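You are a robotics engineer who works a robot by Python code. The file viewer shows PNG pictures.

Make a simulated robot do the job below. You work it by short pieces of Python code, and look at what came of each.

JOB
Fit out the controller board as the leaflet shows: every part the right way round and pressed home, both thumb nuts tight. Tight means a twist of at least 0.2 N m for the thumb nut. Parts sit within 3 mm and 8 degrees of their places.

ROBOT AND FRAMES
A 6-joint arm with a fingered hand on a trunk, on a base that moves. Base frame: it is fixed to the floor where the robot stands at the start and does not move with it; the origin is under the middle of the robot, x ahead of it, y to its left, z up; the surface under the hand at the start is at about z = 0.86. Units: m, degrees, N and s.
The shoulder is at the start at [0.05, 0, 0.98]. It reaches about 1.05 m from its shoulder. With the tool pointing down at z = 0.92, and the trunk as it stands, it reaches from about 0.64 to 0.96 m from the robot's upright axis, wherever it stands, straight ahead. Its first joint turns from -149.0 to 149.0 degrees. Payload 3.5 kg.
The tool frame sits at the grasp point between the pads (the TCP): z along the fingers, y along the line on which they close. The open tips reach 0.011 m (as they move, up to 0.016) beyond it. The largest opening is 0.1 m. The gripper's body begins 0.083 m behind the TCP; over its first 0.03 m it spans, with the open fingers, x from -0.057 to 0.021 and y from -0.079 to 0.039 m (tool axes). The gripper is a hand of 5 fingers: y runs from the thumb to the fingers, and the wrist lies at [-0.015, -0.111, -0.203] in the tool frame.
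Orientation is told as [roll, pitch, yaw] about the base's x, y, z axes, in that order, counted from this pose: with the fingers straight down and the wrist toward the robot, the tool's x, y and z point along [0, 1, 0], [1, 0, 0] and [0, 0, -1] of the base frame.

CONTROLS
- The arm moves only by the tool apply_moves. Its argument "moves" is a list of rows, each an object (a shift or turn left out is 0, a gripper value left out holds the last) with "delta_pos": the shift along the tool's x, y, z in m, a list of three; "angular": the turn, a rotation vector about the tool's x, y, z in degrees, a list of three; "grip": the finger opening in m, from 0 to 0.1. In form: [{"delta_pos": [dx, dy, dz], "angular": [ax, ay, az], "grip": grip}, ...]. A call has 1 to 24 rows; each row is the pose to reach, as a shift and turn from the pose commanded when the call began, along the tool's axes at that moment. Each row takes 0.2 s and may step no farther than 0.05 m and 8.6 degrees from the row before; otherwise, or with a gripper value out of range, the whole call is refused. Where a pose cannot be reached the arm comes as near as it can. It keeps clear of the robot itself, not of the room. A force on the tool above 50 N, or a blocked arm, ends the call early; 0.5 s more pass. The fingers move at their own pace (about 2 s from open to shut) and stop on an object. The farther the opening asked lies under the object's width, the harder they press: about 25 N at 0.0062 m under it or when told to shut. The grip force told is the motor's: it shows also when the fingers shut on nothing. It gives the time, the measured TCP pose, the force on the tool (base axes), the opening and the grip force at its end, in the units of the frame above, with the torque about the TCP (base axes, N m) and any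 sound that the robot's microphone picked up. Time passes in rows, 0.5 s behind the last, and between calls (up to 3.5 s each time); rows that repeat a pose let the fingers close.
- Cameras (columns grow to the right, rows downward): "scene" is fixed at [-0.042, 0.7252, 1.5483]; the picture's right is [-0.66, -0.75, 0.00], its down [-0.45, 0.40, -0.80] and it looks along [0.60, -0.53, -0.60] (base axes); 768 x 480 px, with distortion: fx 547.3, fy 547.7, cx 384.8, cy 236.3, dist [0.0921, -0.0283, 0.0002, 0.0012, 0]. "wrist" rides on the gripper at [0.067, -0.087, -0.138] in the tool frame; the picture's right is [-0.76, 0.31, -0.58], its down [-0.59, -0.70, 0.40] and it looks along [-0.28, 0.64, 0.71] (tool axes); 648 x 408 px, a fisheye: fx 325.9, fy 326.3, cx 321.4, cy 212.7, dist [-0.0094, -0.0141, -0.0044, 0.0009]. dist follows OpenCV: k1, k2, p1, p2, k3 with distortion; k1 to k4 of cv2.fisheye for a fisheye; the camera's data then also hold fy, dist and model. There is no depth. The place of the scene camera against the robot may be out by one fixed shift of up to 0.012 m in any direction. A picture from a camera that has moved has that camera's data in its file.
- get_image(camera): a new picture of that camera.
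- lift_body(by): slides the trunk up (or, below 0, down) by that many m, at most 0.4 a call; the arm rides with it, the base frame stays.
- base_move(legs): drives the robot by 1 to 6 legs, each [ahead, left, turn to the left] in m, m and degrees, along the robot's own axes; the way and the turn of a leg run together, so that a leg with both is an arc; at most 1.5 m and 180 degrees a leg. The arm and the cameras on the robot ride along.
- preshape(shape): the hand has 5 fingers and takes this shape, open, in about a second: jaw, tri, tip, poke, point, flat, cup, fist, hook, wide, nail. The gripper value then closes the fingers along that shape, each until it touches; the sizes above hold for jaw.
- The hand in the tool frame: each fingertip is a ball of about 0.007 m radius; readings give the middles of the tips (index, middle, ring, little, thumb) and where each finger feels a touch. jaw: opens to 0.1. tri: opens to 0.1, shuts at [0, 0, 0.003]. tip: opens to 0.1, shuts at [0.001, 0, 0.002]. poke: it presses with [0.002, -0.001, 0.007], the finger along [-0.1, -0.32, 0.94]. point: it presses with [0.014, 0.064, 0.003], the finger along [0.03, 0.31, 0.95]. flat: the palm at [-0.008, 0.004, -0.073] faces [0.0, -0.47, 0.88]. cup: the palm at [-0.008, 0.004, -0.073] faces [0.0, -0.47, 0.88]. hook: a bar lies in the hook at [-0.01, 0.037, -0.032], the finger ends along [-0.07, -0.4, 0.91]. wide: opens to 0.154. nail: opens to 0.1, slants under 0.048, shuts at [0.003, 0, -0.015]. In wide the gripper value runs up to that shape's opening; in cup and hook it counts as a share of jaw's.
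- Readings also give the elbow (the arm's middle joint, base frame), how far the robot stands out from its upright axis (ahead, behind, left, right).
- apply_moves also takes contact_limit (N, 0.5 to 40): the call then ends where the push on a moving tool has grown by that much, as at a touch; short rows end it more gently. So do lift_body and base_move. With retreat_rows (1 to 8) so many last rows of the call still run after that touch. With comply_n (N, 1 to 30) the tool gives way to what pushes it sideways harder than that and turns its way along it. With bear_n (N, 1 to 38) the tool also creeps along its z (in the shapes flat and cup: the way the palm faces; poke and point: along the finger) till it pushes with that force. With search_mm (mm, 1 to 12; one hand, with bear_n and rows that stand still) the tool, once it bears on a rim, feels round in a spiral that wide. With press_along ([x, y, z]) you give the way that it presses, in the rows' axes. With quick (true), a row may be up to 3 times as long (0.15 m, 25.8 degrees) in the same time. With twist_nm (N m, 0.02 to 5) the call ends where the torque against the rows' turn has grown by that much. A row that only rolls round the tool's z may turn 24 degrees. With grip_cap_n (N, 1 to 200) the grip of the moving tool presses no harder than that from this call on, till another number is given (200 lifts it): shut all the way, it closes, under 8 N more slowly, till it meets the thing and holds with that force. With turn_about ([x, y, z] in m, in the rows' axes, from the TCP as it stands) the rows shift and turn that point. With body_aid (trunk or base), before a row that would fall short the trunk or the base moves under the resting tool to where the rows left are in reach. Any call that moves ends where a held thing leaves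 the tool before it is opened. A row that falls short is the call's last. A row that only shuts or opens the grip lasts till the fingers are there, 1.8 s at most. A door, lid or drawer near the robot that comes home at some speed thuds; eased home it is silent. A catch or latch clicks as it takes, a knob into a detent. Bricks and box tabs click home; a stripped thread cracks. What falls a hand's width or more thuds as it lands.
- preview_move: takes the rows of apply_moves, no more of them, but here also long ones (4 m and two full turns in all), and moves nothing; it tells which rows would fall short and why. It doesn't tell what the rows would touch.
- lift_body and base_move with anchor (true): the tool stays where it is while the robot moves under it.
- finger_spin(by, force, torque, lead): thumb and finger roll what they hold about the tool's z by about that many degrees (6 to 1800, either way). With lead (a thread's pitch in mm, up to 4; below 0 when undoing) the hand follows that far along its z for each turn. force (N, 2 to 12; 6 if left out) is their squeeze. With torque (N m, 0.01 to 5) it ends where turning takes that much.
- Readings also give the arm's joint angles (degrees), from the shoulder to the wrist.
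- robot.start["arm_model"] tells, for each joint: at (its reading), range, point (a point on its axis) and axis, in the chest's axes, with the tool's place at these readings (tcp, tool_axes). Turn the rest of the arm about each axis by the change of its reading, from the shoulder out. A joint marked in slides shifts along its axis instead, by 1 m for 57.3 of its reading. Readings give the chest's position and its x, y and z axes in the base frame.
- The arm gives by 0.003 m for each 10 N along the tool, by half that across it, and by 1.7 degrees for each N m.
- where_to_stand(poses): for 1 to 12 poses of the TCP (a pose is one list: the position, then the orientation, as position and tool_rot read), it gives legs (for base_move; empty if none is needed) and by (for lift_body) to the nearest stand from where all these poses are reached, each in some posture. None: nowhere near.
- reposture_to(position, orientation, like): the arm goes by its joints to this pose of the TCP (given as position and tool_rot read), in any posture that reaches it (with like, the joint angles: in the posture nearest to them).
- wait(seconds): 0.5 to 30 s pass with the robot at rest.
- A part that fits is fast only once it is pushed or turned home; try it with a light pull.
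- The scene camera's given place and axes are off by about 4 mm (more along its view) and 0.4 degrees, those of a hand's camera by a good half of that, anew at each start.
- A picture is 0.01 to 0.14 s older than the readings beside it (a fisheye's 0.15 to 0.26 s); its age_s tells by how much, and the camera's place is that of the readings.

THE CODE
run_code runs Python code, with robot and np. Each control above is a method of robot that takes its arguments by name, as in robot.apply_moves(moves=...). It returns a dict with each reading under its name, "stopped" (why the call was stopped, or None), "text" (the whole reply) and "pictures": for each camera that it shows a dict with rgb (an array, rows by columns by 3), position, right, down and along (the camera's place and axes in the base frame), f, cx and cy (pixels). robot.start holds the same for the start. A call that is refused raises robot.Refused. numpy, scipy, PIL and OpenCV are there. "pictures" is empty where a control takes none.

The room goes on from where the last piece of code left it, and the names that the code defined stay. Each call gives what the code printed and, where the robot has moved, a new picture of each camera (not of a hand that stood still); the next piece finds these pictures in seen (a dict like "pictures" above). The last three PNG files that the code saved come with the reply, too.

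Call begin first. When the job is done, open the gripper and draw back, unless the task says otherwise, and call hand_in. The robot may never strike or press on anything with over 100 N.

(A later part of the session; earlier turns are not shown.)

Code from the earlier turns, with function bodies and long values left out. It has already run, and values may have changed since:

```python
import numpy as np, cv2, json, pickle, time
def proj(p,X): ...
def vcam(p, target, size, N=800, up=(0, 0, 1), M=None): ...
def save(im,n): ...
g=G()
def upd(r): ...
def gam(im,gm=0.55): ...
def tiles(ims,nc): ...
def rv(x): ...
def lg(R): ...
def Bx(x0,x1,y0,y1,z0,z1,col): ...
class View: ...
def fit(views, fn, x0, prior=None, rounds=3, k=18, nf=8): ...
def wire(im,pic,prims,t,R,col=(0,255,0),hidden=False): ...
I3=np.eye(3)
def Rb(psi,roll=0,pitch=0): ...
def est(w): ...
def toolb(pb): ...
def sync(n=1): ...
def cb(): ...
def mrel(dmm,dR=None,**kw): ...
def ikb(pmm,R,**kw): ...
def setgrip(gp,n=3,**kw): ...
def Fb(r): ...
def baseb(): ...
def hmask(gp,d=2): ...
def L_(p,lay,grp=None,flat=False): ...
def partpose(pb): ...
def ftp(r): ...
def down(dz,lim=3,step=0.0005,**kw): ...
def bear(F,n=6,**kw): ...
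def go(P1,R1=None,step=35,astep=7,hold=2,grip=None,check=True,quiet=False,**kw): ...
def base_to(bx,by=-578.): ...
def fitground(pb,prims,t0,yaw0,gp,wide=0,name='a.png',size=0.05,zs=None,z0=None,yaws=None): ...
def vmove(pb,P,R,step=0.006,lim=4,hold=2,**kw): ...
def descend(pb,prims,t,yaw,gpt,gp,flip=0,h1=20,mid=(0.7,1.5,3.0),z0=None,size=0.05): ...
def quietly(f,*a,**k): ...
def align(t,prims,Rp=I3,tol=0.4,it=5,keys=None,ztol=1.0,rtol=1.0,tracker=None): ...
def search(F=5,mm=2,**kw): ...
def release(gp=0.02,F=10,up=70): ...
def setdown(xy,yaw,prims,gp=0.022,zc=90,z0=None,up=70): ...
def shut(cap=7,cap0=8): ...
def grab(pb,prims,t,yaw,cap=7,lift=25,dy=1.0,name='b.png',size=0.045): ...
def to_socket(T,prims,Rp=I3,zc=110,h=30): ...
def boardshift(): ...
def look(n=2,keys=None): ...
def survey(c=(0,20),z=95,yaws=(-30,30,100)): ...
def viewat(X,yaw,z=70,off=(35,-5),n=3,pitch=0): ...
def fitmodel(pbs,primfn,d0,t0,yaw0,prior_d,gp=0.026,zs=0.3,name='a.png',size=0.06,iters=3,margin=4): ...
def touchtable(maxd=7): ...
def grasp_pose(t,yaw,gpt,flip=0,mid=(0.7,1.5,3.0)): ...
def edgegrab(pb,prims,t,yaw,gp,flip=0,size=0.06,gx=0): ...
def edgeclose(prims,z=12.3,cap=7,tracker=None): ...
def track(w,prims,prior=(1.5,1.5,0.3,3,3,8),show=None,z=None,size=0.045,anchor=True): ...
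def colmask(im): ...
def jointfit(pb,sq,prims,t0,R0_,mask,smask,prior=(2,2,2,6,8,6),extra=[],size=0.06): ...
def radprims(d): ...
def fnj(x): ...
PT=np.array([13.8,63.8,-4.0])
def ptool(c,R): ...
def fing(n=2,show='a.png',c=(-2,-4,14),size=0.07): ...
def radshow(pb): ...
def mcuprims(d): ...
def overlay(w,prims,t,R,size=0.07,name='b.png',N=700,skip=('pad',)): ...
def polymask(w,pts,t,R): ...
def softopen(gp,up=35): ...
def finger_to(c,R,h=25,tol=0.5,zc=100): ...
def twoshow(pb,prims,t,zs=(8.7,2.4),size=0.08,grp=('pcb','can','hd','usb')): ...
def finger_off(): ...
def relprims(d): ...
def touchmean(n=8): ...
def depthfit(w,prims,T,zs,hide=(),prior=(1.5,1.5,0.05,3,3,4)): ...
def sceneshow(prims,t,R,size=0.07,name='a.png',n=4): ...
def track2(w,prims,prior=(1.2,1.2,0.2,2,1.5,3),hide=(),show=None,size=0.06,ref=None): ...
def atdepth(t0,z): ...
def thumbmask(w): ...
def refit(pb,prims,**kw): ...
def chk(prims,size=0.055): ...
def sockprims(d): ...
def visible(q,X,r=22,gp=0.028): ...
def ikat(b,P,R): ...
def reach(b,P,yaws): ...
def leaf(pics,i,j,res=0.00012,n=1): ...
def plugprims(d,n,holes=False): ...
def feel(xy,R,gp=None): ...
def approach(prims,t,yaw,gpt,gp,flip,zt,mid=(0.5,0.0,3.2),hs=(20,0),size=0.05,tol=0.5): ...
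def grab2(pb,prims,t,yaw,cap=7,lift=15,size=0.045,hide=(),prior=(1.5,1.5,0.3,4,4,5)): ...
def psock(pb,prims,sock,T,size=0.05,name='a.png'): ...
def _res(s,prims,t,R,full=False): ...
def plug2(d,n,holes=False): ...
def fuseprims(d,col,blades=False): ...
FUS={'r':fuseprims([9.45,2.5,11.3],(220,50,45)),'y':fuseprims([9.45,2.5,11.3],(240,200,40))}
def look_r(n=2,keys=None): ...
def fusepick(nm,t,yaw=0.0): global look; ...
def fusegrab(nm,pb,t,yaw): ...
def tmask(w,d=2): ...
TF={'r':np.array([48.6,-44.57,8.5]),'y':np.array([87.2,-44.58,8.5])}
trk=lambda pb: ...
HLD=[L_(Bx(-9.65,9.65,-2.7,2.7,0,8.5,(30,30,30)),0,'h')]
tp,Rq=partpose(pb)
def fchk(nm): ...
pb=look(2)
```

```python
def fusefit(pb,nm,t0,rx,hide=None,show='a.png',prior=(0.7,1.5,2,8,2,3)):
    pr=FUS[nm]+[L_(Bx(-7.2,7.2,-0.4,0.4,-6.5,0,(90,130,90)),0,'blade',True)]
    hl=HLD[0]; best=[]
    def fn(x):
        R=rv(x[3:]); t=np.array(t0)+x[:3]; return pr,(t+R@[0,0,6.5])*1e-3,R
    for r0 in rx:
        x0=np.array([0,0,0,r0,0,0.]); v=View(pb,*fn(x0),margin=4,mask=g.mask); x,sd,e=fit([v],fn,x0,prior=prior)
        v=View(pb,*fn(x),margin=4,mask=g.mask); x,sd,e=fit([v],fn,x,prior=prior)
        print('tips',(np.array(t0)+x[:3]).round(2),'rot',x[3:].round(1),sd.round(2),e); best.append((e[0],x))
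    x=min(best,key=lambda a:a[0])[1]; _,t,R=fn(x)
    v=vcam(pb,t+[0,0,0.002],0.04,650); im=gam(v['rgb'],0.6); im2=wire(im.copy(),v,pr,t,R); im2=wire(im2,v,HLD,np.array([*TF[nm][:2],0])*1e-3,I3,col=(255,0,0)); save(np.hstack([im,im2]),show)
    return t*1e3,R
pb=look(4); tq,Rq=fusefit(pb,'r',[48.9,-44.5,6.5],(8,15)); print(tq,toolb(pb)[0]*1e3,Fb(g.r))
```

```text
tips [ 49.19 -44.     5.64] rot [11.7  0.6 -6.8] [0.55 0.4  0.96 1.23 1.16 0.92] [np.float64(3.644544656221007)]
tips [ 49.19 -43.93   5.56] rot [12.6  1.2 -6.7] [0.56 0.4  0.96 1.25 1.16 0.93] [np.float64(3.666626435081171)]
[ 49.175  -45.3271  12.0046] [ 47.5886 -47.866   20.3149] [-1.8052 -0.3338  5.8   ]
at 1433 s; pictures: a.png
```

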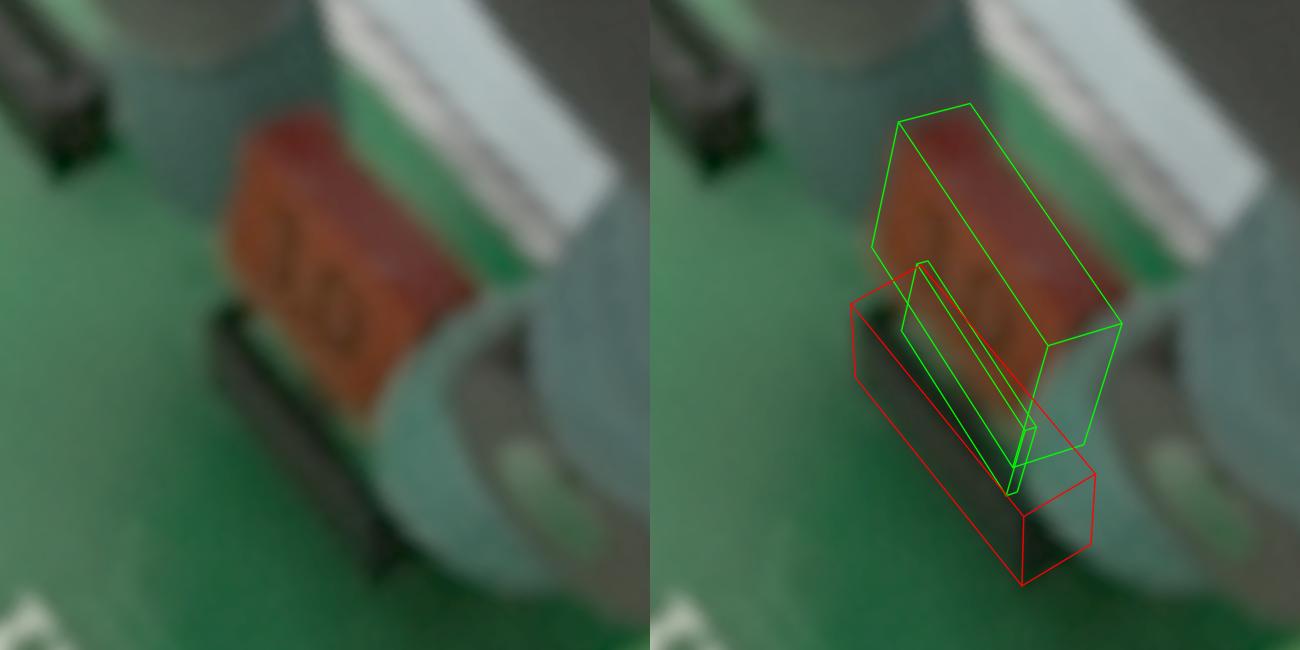

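```python
from scipy.optimize import least_squares
vv=vcam(pb,tq*1e-3+[0,0,0.002],0.04,650)
def manual(vv,pts,lines,x0,prior):
    def fn(x): R=rv(x[3:]); return x[:3],R
    def r(x):
        t,R=fn(x); o=[]
        for X,uv in pts: o+=list(proj(vv,(R@np.array(X)+t)[None]*1e-3)[0]-uv)
        for A,B,uv in lines:
            a,b=proj(vv,(np.array([A,B])@R.T+t)*1e-3); n=np.array([-(b-a)[1],(b-a)[0]]); o.append((np.array(uv)-a)@n/np.linalg.norm(n))
        return np.r_[np.array(o)/5,(x-x0)/prior]
    s=least_squares(r,x0); return s.x,s.fun
L,W,H=9.45,2.5,11.3
x,f=manual(vv,[((L,W,H),(245,130)),((L,-W,H),(325,108)),((L,W,0),(222,266))],[((L,W,0),(-L,W,0),(368,428)),((L,W,H),(-L,W,H),(410,342)),((L,-W,H),(-L,-W,H),(478,292))],np.array([49,-46,12.5,14,0,0.]),np.array([0.3,2,3,10,1.5,4]))
print(x.round(2),f.round(1)); R=rv(x[3:]); print('tips',x[:3]+R@[0,0,-6.5],'pinch in part',R.T@(np.array([49,-47.9,17.3])-x[:3]))
g.flex=False; tq,Rq=fusefit(pb,'r',[48.9,-44.5,6.5],(8,15)); g.flex=True
```

```text
[ 48.92 -46.34  11.12  10.41   0.52  -1.34] [ 0.8  0.8 -1.6  0.2  0.9 -1.5 -1.   1.6 -0.9 -0.3 -0.2 -0.5 -0.4  0.3 -0.3]
tips [ 48.8759 -45.1673   4.7243] pinch in part [ 0.045  -0.4129  6.3631]
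tips [ 50.17 -41.43   5.46] rot [30.   2.7 -2.5] [0.53 0.35 0.84 1.26 0.87 0.87] [np.float64(8.168743613705576)]
tips [ 48.59 -44.86   5.61] rot [11.2  2.8  0. ] [0.59 0.41 0.9  1.33 1.1  0.96] [np.float64(8.422729287220012)]
at 1433 s; pictures: a.png
```

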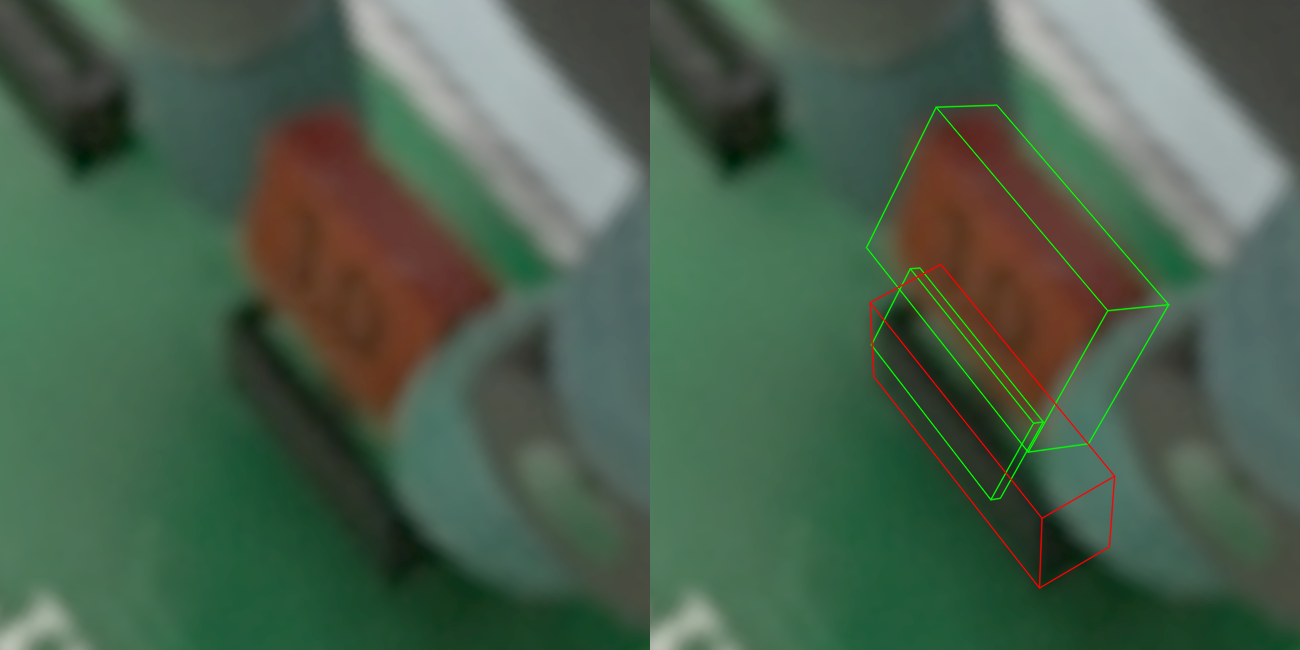

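```python
r=mrel([0,3.0,0.3],[-8,0,0],hold=2,quiet=True,step=0.0005,astep=1.5); print(ftp(r),Fb(r).round(1),[l for l in r['text'].split('\n') if 'heard' in l])
pb=look(3); print(toolb(pb)[0]*1e3,lg(toolb(pb)[1]@Rb(-90).T))
def fshow(pb,nm,zs=(11.5,8.0)):
    T_=TF[nm]; v=vcam(pb,np.array([T_[0],T_[1],13])*1e-3,0.04,500); im=gam(v['rgb'],0.6)
    save(np.hstack([im]+[wire(im.copy(),v,FUS[nm],np.array([T_[0],T_[1],z])*1e-3,I3) for z in zs]),'a.png')
fshow(pb,'r')
```

```text
t=1435.2 idx [ 1.5 15.4  3.2] th [ -0.1 -12.8   2.8] gf 9.2 touch [[1.3, 11.6, 2.9], [0.5, -8.2, 3.0]] F [-0.9, 1.2, 5.3] [-1.4 -0.5  5.3] []
[ 47.6481 -45.091   20.1414] [-6.7633  0.356  -1.536 ]
at 1435 s; pictures: scene, wrist, a.png
```

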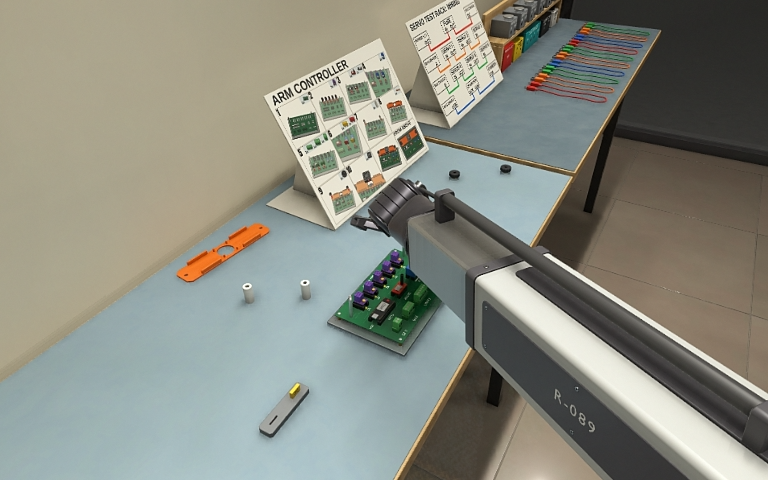

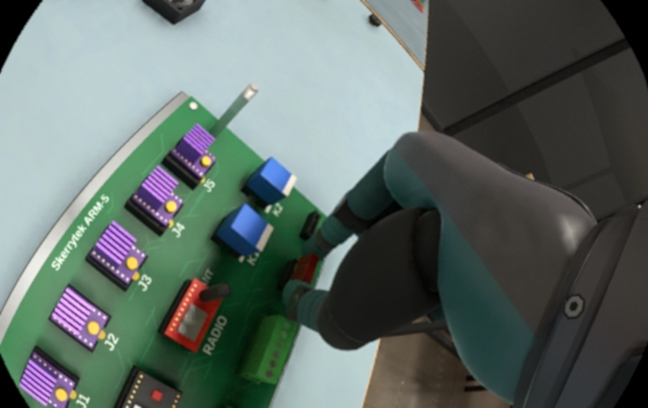

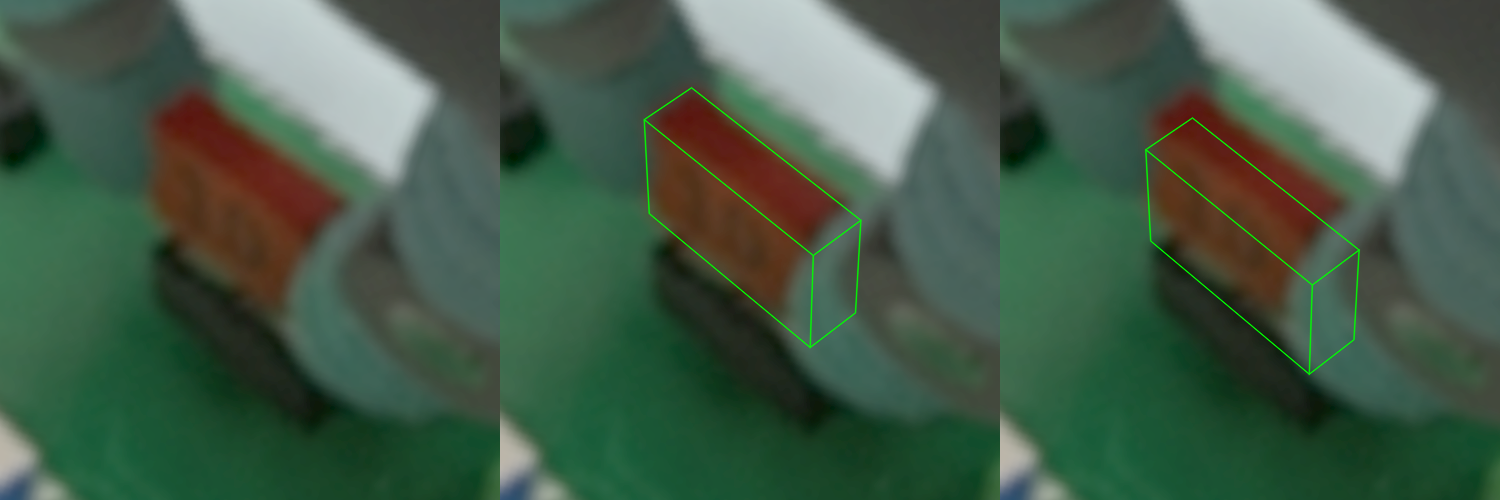

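```python
def vbear(F,n=6,**kw):
    a=(cb()[1].T@np.array([0,0,-1.])); return bear(F,n,press_along=[float(x) for x in a],**kw)
r=setgrip(0.0,2,grip_cap_n=11)
r=vbear(9,8); pb=look(3); print(toolb(pb)[0]*1e3,Fb(r).round(1)); fshow(pb,'r')
```

```text
bear 9 t=1437.9 idx [ 0.9 15.3  3.2] th [ -0.9 -13.5   1.7] gf 10.9 touch [[-0.1, 11.9, 3.0], [-0.4, -7.9, 3.1]] F [-0.5, -0.7, 9.6] mean [-0.78, 0.66, 7.27] | []
[ 47.7026 -45.0616  18.3113] [ 0.5 -0.7  9.6]
at 1438 s; pictures: scene, wrist, a.png
```

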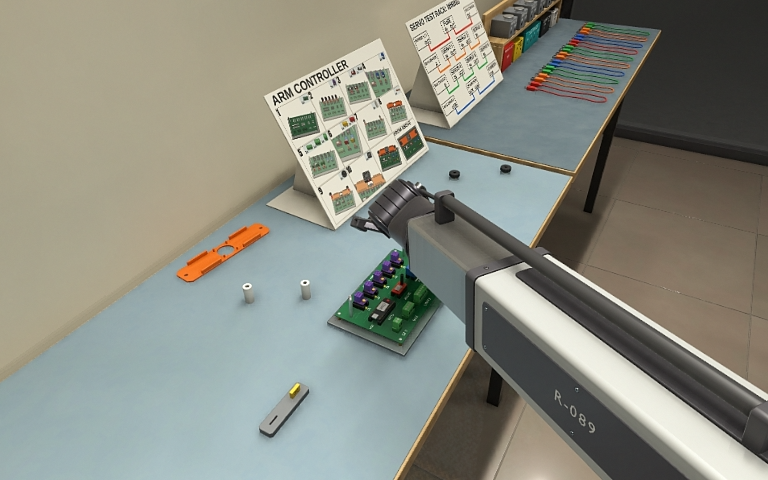

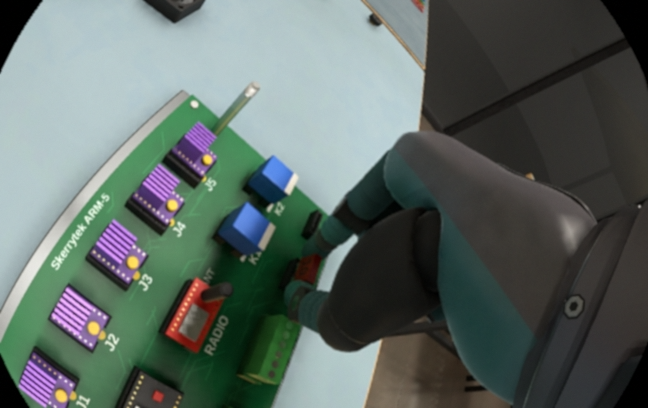

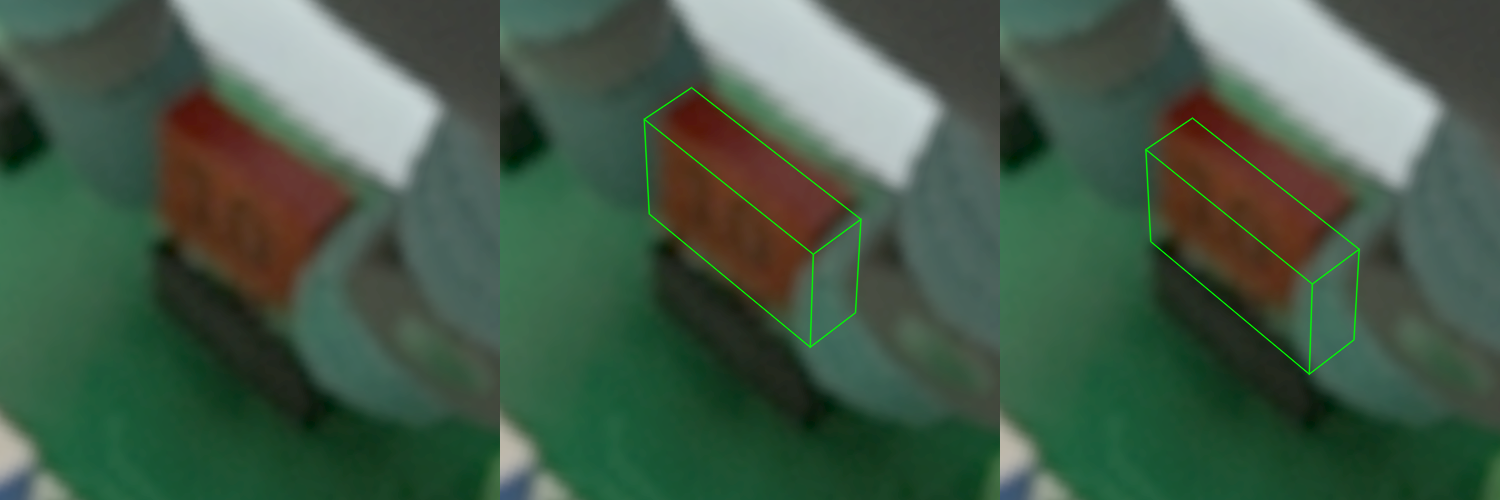

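```python
ims=[]
def fim(pb,nm): T_=TF[nm]; return gam(vcam(pb,np.array([T_[0],T_[1],13])*1e-3,0.035,400)['rgb'],0.6)
ims.append(fim(pb,'r'))
for i in range(3):
    r=mrel([0,0.25,1.1],hold=1,quiet=True); r=upd(robot.wait(seconds=1.0)); pb=look(3)
    print((toolb(pb)[0]*1e3).round(2),(g.BR.T@np.array(r['mean force'])).round(2),ftp(r)); ims.append(fim(pb,'r'))
save(tiles(ims,4),'a.png')
```

```text
[ 47.89 -44.58  18.42] [-0.08 -0.49  7.52] t=1439.4 idx [ 0.9 15.3  3.2] th [ -0.9 -13.5   1.7] gf 11.0 touch [[0.3, 10.6, 3.3], [-0.7, -7.8, 2.9]] F [-1.3, 0.6, 7.9]
[ 48.03 -44.43  18.54] [-0.93 -1.35  5.52] t=1440.9 idx [ 0.9 15.3  3.2] th [  0.2 -12.9   1.5] gf 10.6 touch [[0.4, 11.3, 2.9], [0.9, -8.3, 2.5]] F [-0.9, 0.0, 5.3]
[ 48.12 -44.3   18.76] [-0.72 -1.15  3.32] t=1442.4 idx [ 0.9 15.3  3.2] th [  0.2 -12.9   1.5] gf 11.1 touch [[-0.5, 10.8, 2.8], [0.0, -7.7, 4.4]] F [-1.1, 0.7, 3.0]
at 1442 s; pictures: scene, wrist, a.png
```

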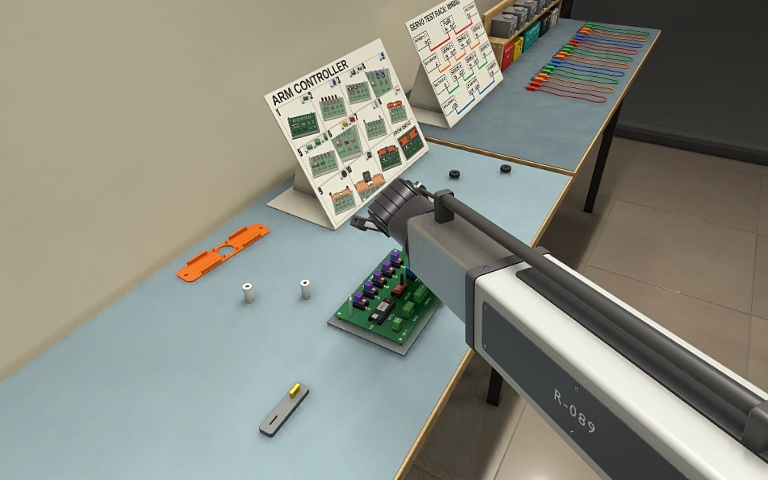

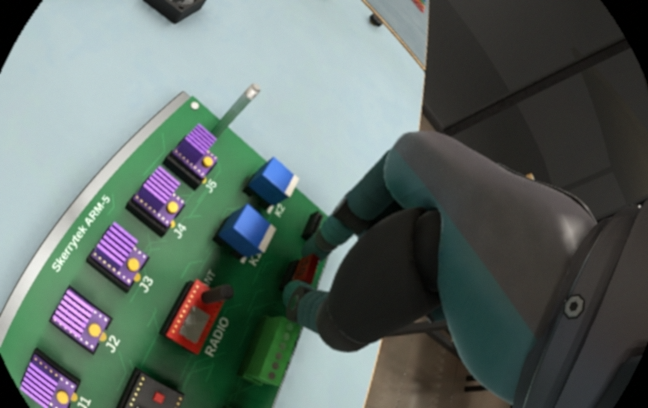

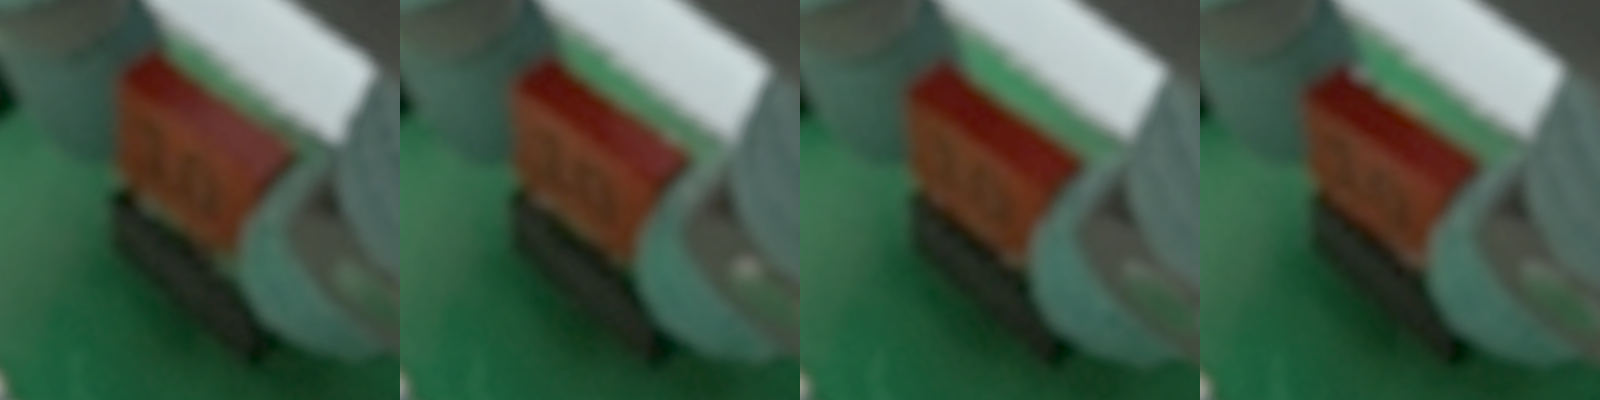

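```python
r=mrel([0,0,1.0],hold=1,quiet=True)
softopen(0.027,up=45); sync(1)
P0,R0_=cb(); go([P0[0],P0[1],70],R0_,quiet=True,hold=0,check=False)
V=[]
for P_,y_ in (([50,-45,62],-90),([60,-30,62],-30),([50,-30,62],30),([45,-25,62],80)):
    try: go(P_,Rb(y_,pitch=1),quiet=True); V.append(look(3))
    except RuntimeError as e: print(e)
print([v['ok'] for v in V])
save(tiles([gam(vcam(v,np.array([48.6,-44.57,11])*1e-3,0.04,450)['rgb'],0.65) for v in V],len(V)),'a.png')
```

```text
t=1448.5 idx [ 0.3 21.   3.7] th [  0.  -20.3   2.8] gf 0.0 touch [None, [0.2, -31.0, -2.3]] F [1.1, -6.3, 0.9]
None
[True, True, True, True]
at 1459 s; pictures: scene, wrist, a.png
```

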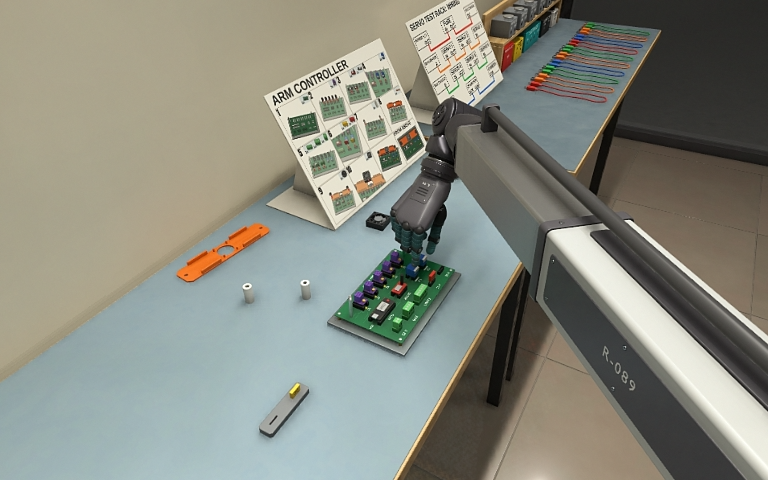

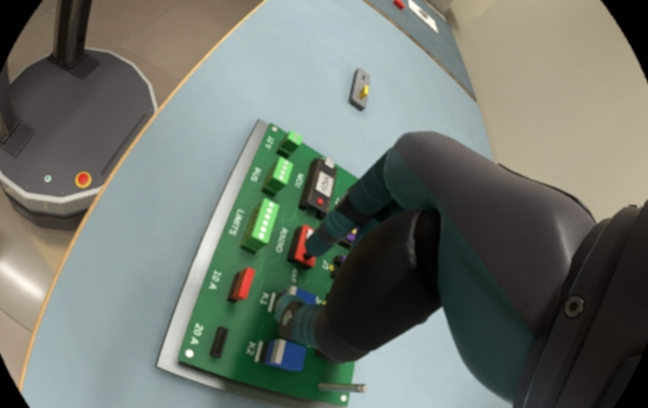

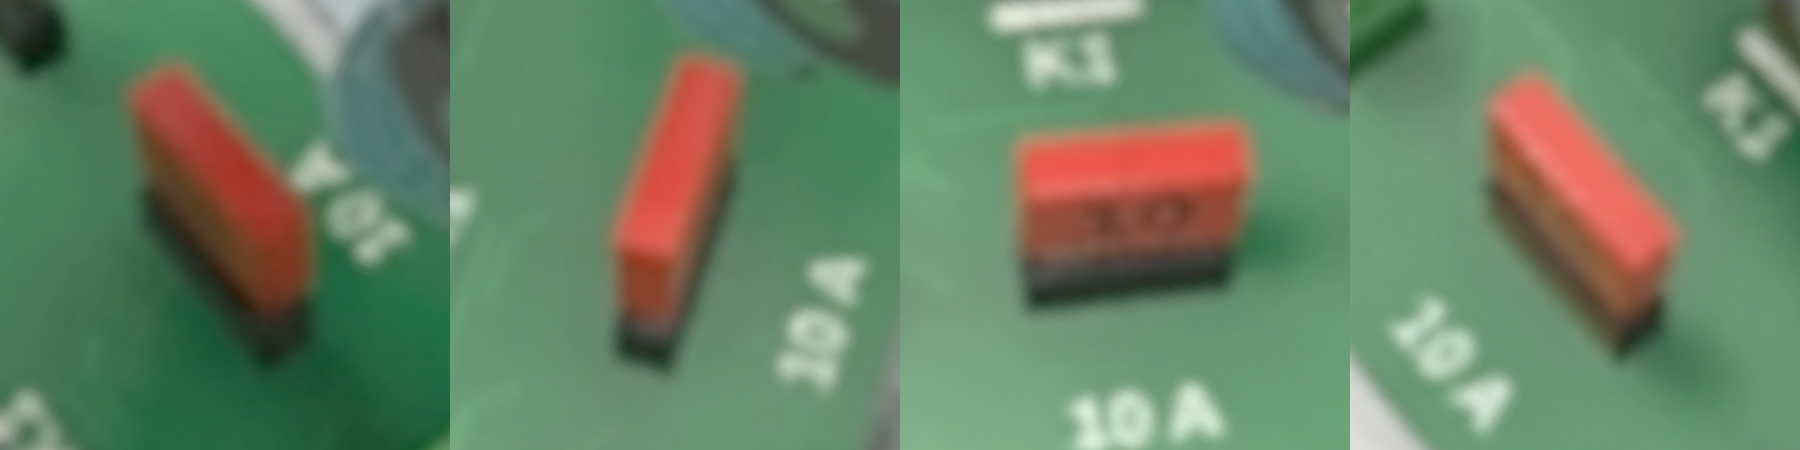

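```python
def fusepose(V,nm,gp=0.027):
    T_=TF[nm]; x=np.array([0,0,0,0,0,0,7.2])
    def fn(x):
        # board-fixed holder drawn in the fuse's frame only roughly: upright fuse assumed for it
        R=rv(x[3:6]); t=np.array([T_[0],T_[1],9])+x[:3]; o=R.T@(np.array([T_[0],T_[1],x[6]])-t)
        return [L_(Bx(o[0]-9.6,o[0]+9.6,o[1]-2.7,o[1]+2.7,o[2]-x[6],o[2],(50,50,50)),0,'h')]+FUS[nm],t*1e-3,R
    g.flex=False
    for k in range(2):
        vs=[View(q,*fn(x),margin=3,mask=hmask(gp,3)) for q in V]; x,sd,e=fit(vs,fn,x,prior=[1,1,3,4,3,2,1.5],rounds=2)
    g.flex=True; pr,t,R=fn(x); print('fuse',(t*1e3).round(2),x[3:].round(1),sd.round(2))
    W_=[vcam(q,t+[0,0,0.003],0.04,400) for q in V]; save(tiles([wire(gam(v['rgb'],0.7),v,pr,t,R) for v in W_],len(W_)),'b.png'); return t*1e3,R
tq,Rq=fusepose(V,'r')
```

```text
fuse [ 48.87 -44.41  11.98] [0.3 2.4 0.3 7.8] [0.07 0.06 0.07 0.29 0.39 0.18 0.3 ]
at 1459 s; pictures: b.png
```

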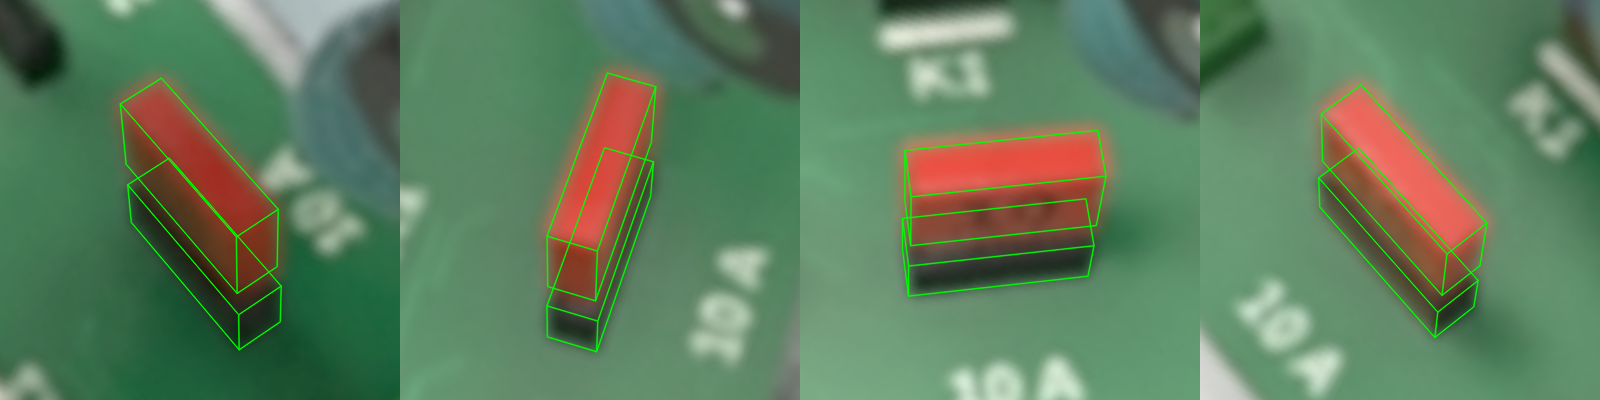

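```python
import inspect
print(cb(), g.r['shape'], baseb())
R=Rb(-90); P=ptool(np.array([48.8,-44.5,30.3]),R); print(P, ikb(P,R))
R2=Rb(90); P2=ptool(np.array([48.8,-44.5,30.3]),R2); print(P2, ikb(P2,R2))
R3=Rb(0); P3=ptool(np.array([48.8,-44.5,30.3]),R3); print(P3, ikb(P3,R3))
print(Rb(0),Rb(-90))
```

```text
(array([ 45.3117, -25.3321,  61.9446]), array([[-0.1736, -0.9847,  0.0172],
       [-0.9848,  0.1736, -0.003 ],
       [ 0.    , -0.0175, -0.9998]])) tip [-405.9625 -576.4779]
[-15.  -58.3  26.3] {'yaw': -31.6, 'el': -9.3, 'L': 0.539, 'bend': 63.9, 'ok': True}
[112.6 -30.7  26.3] {'yaw': -50.9, 'el': -6.1, 'L': 0.816, 'bend': 112.3, 'ok': False}
[  62.6 -108.3   26.3] {'yaw': -57.5, 'el': -8.6, 'L': 0.579, 'bend': 64.0, 'ok': True}
[[-1.  0.  0.]
 [ 0.  1.  0.]
 [ 0.  0. -1.]] [[-0.  1.  0.]
 [ 1.  0.  0.]
 [ 0.  0. -1.]]
at 1459 s; pictures: none, as the robot has not moved
```

```python
pb=finger_to([48.8,-44.5,30.3],Rb(0))
pb,cc=fing(3,c=(48.8,-44.5,20),size=0.06)
print(g.r['fingertips'])
```

```text
ball [ 49.06 -44.43  33.54] True t=1467.6 idx [13.9 62.2 -4. ] th [ 18.2  30.6 -25. ] gf 0.0 touch None F [-0.1, -0.4, -0.1]
ball [ 49.05 -44.41  33.54] True t=1467.6 idx [13.9 62.2 -4. ] th [ 18.2  30.6 -25. ] gf 0.0 touch None F [-0.1, -0.4, -0.1]
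[[0.0139, 0.0622, -0.004], [-0.0105, -0.0189, -0.045], [-0.023, -0.0226, -0.0498], [-0.0342, -0.02, -0.0548], [0.0182, 0.0306, -0.025]]
at 1468 s; pictures: scene, wrist, a.png
```

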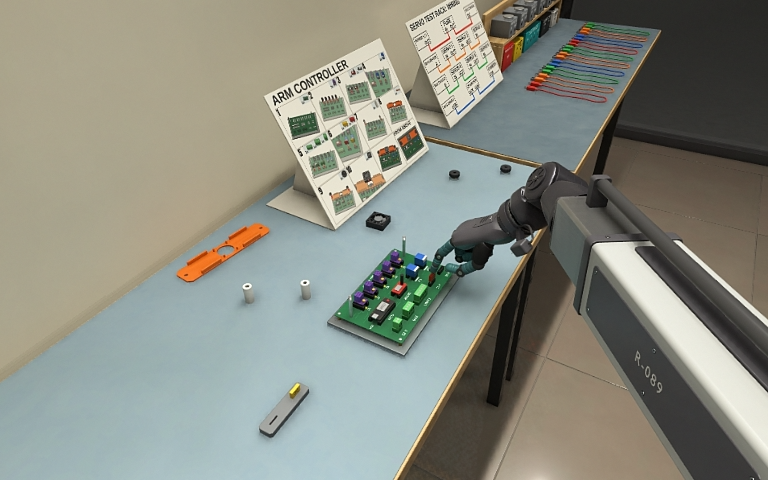

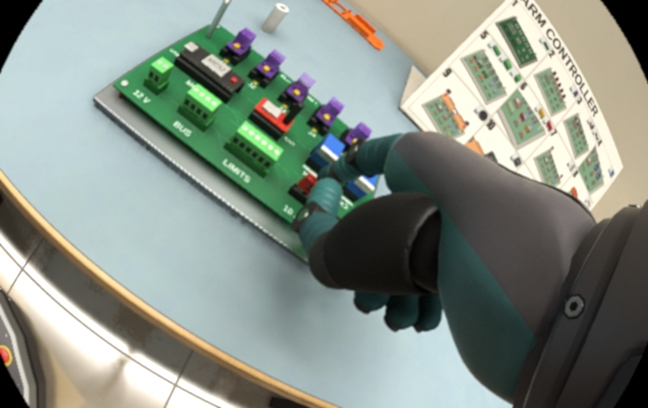

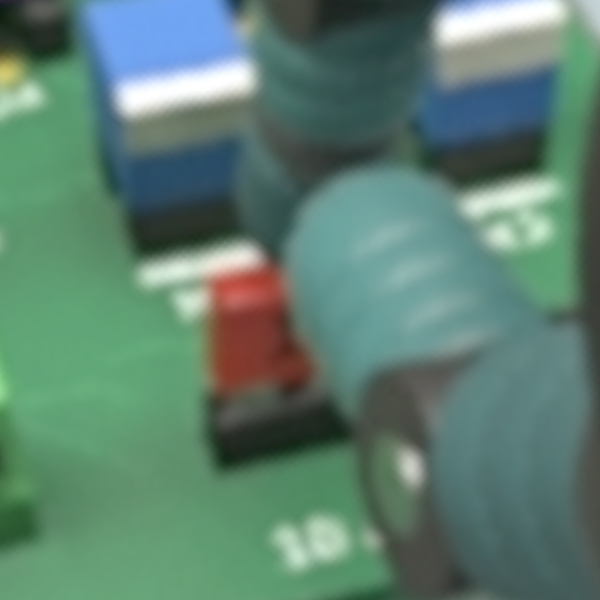

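```python
r=upd(robot.wait(seconds=1)); print(ftp(r), PT)
def ball(n=2):
    pb=look(n); p,Rt=toolb(pb); cc=p*1e3+Rt@(np.array(g.r['fingertips'][0])*1e3); print('ball',cc.round(2),pb['ok'],ftp(g.r)); return pb,cc
pb,cc=ball(3)
```

```text
t=1468.6 idx [13.9 62.2 -4. ] th [ 18.2  30.6 -25. ] gf 0.0 touch None F [-0.4, 0.9, 0.0] [13.8 63.8 -4. ]
ball [ 48.93 -45.91  33.66] True t=1468.6 idx [13.9 62.2 -4. ] th [ 18.2  30.6 -25. ] gf 0.0 touch None F [-0.4, 0.9, 0.0]
at 1469 s; pictures: scene, wrist
```

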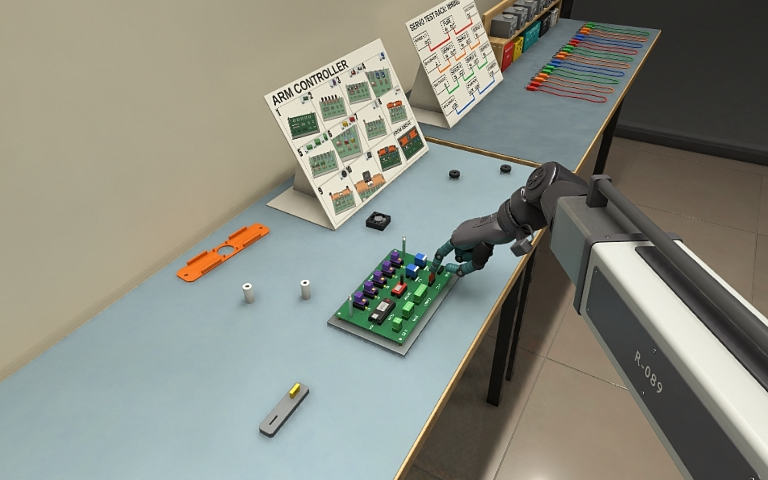

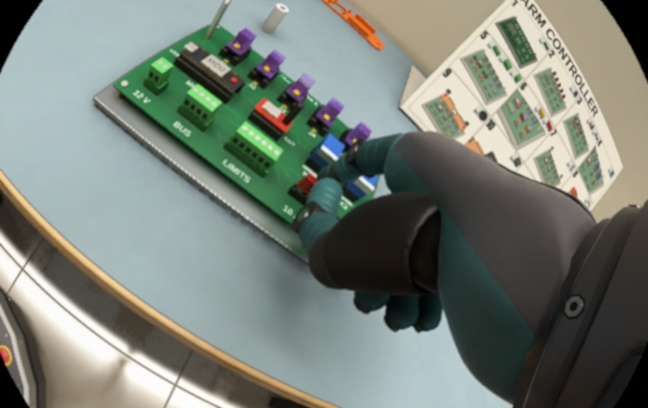

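```python
mrel([0,0,50],hold=1,quiet=True,step=0.01); sync(1)
R=Rb(-90); P=ptool(np.array([48.8,-44.5,30.3]),R)
go(P+[0,0,60],R,quiet=True,hold=0)
pb=finger_to([48.8,-44.5,30.3],R)
pb,cc=ball(3); save(gam(vcam(pb,np.array([48.8,-44.5,20])*1e-3,0.06,600)['rgb'],0.7),'a.png')
```

```text
ball [ 48.58 -44.56  34.39] True t=1476.0 idx [13.9 62.2 -4. ] th [ 18.2  30.6 -25. ] gf 0.0 touch None F [-0.3, 0.0, 0.3]
ball [ 46.98 -44.47  34.4 ] True t=1476.0 idx [13.9 62.2 -4. ] th [ 18.2  30.6 -25. ] gf 0.0 touch None F [-0.3, 0.0, 0.3]
at 1476 s; pictures: scene, wrist, a.png
```

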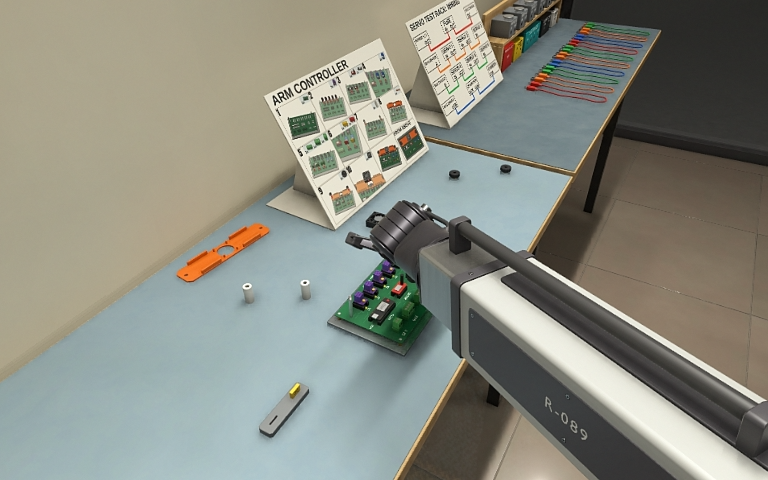

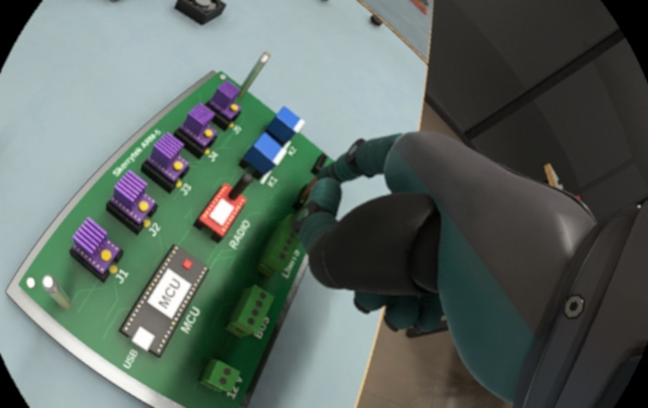

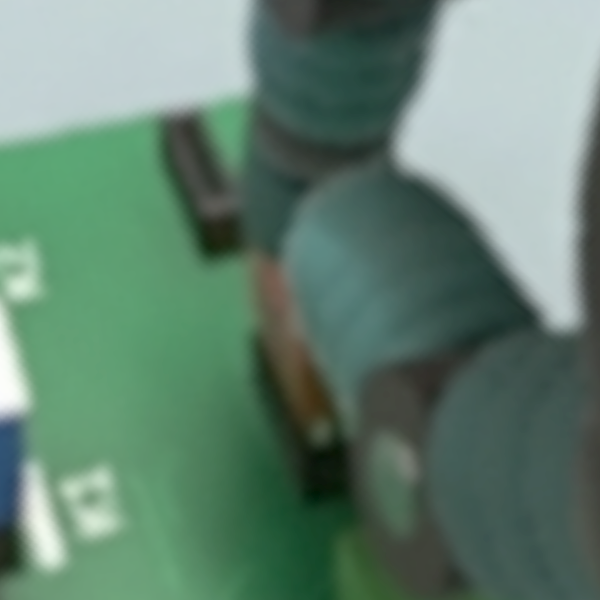

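```python
mrel([1.0,0,0],hold=2,quiet=True)
r=down(7,lim=1.5,step=0.0005)
pb,cc=ball(2)
r=bear(4,4,press_along=[0,0,1]); pb,cc=ball(2); save(gam(vcam(pb,np.array([48.8,-44.5,20])*1e-3,0.06,600)['rgb'],0.7),'a.png')
```

```text
stopped: stopped in row 11: the force on the tool changed by as much as was asked; the commanded po
t=1479.4 idx [14.5 62.7 -3.8] th [ 18.2  30.6 -25. ] gf 0.0 touch [[14.0, 61.9, 4.0], None] F [-0.3, -0.4, 1.0] Fb [ 0.3 -0.4  1. ] []
ball [ 47.97 -43.78  30.02] True t=1479.4 idx [14.5 62.7 -3.8] th [ 18.2  30.6 -25. ] gf 0.0 touch [[14.0, 61.9, 4.0], None] F [-0.3, -0.4, 1.0]
bear 4 t=1480.4 idx [14.1 63.2 -3.2] th [ 18.2  30.6 -25. ] gf 0.0 touch [[14.3, 63.2, 0.9], None] F [0.2, 0.4, 3.1] mean [-0.11, 0.32, 2.05] | []
ball [ 48.85 -44.62  27.7 ] True t=1480.4 idx [14.1 63.2 -3.2] th [ 18.2  30.6 -25. ] gf 0.0 touch [[14.3, 63.2, 0.9], None] F [0.2, 0.4, 3.1]
at 1480 s; pictures: scene, wrist, a.png
```

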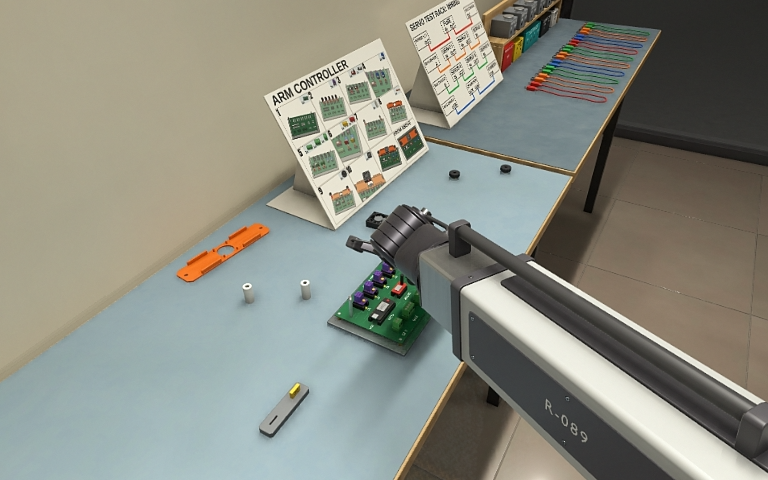

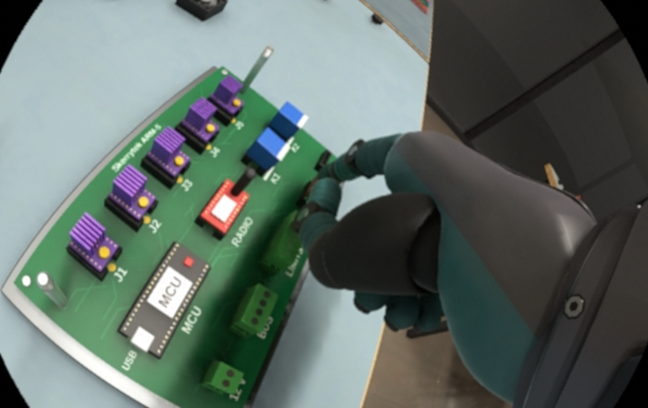

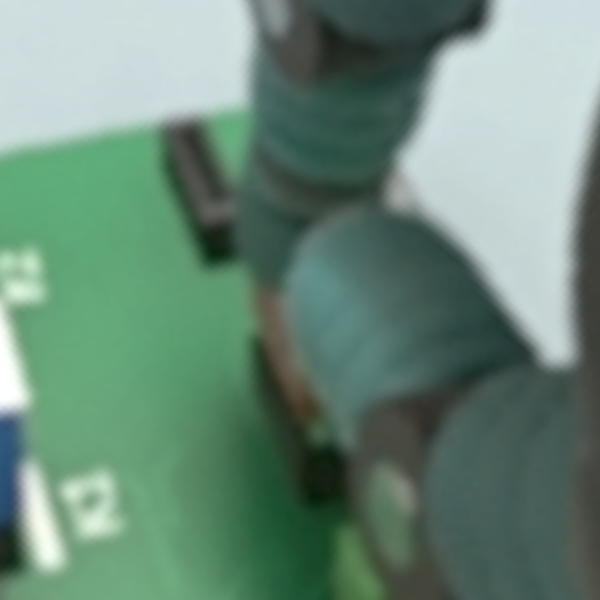

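```python
def ctz():
    pb=look(2); p,Rt=toolb(pb); cc=p*1e3+Rt@(np.array(g.r['fingertips'][0])*1e3); t=g.r['touch'][0]
    print('  ball',cc.round(2),'contact',None if not t else (p*1e3+Rt@(np.array(t)*1e3)).round(2),pb['ok']); return pb
for F in (8,12,16):
    r=bear(F,8,press_along=[0,0,1]); pb=ctz()
    if 'snap' in r['text']: break
save(gam(vcam(pb,np.array([48.8,-44.5,20])*1e-3,0.06,600)['rgb'],0.7),'a.png')
```

```text
bear 8 t=1482.5 idx [14.2 63.8 -3.7] th [ 18.2  30.6 -25. ] gf 0.1 touch [[14.4, 63.4, 0.5], None] F [-0.4, -0.3, 7.7] mean [-0.27, -0.17, 5.98] | []
  ball [ 50.32 -44.6   26.76] contact [ 49.98 -44.4   22.55] True
bear 12 t=1484.6 idx [13.8 61.8 -3.1] th [ 18.2  30.6 -25. ] gf 0.1 touch [[14.3, 61.7, 0.6], None] F [-0.9, 1.4, 12.5] mean [-0.12, -0.3, 10.17] | ['heard: snap']
  ball [ 48.17 -44.45  24.58] contact [ 48.16 -43.93  20.88] True
at 1485 s; pictures: scene, wrist, a.png
```

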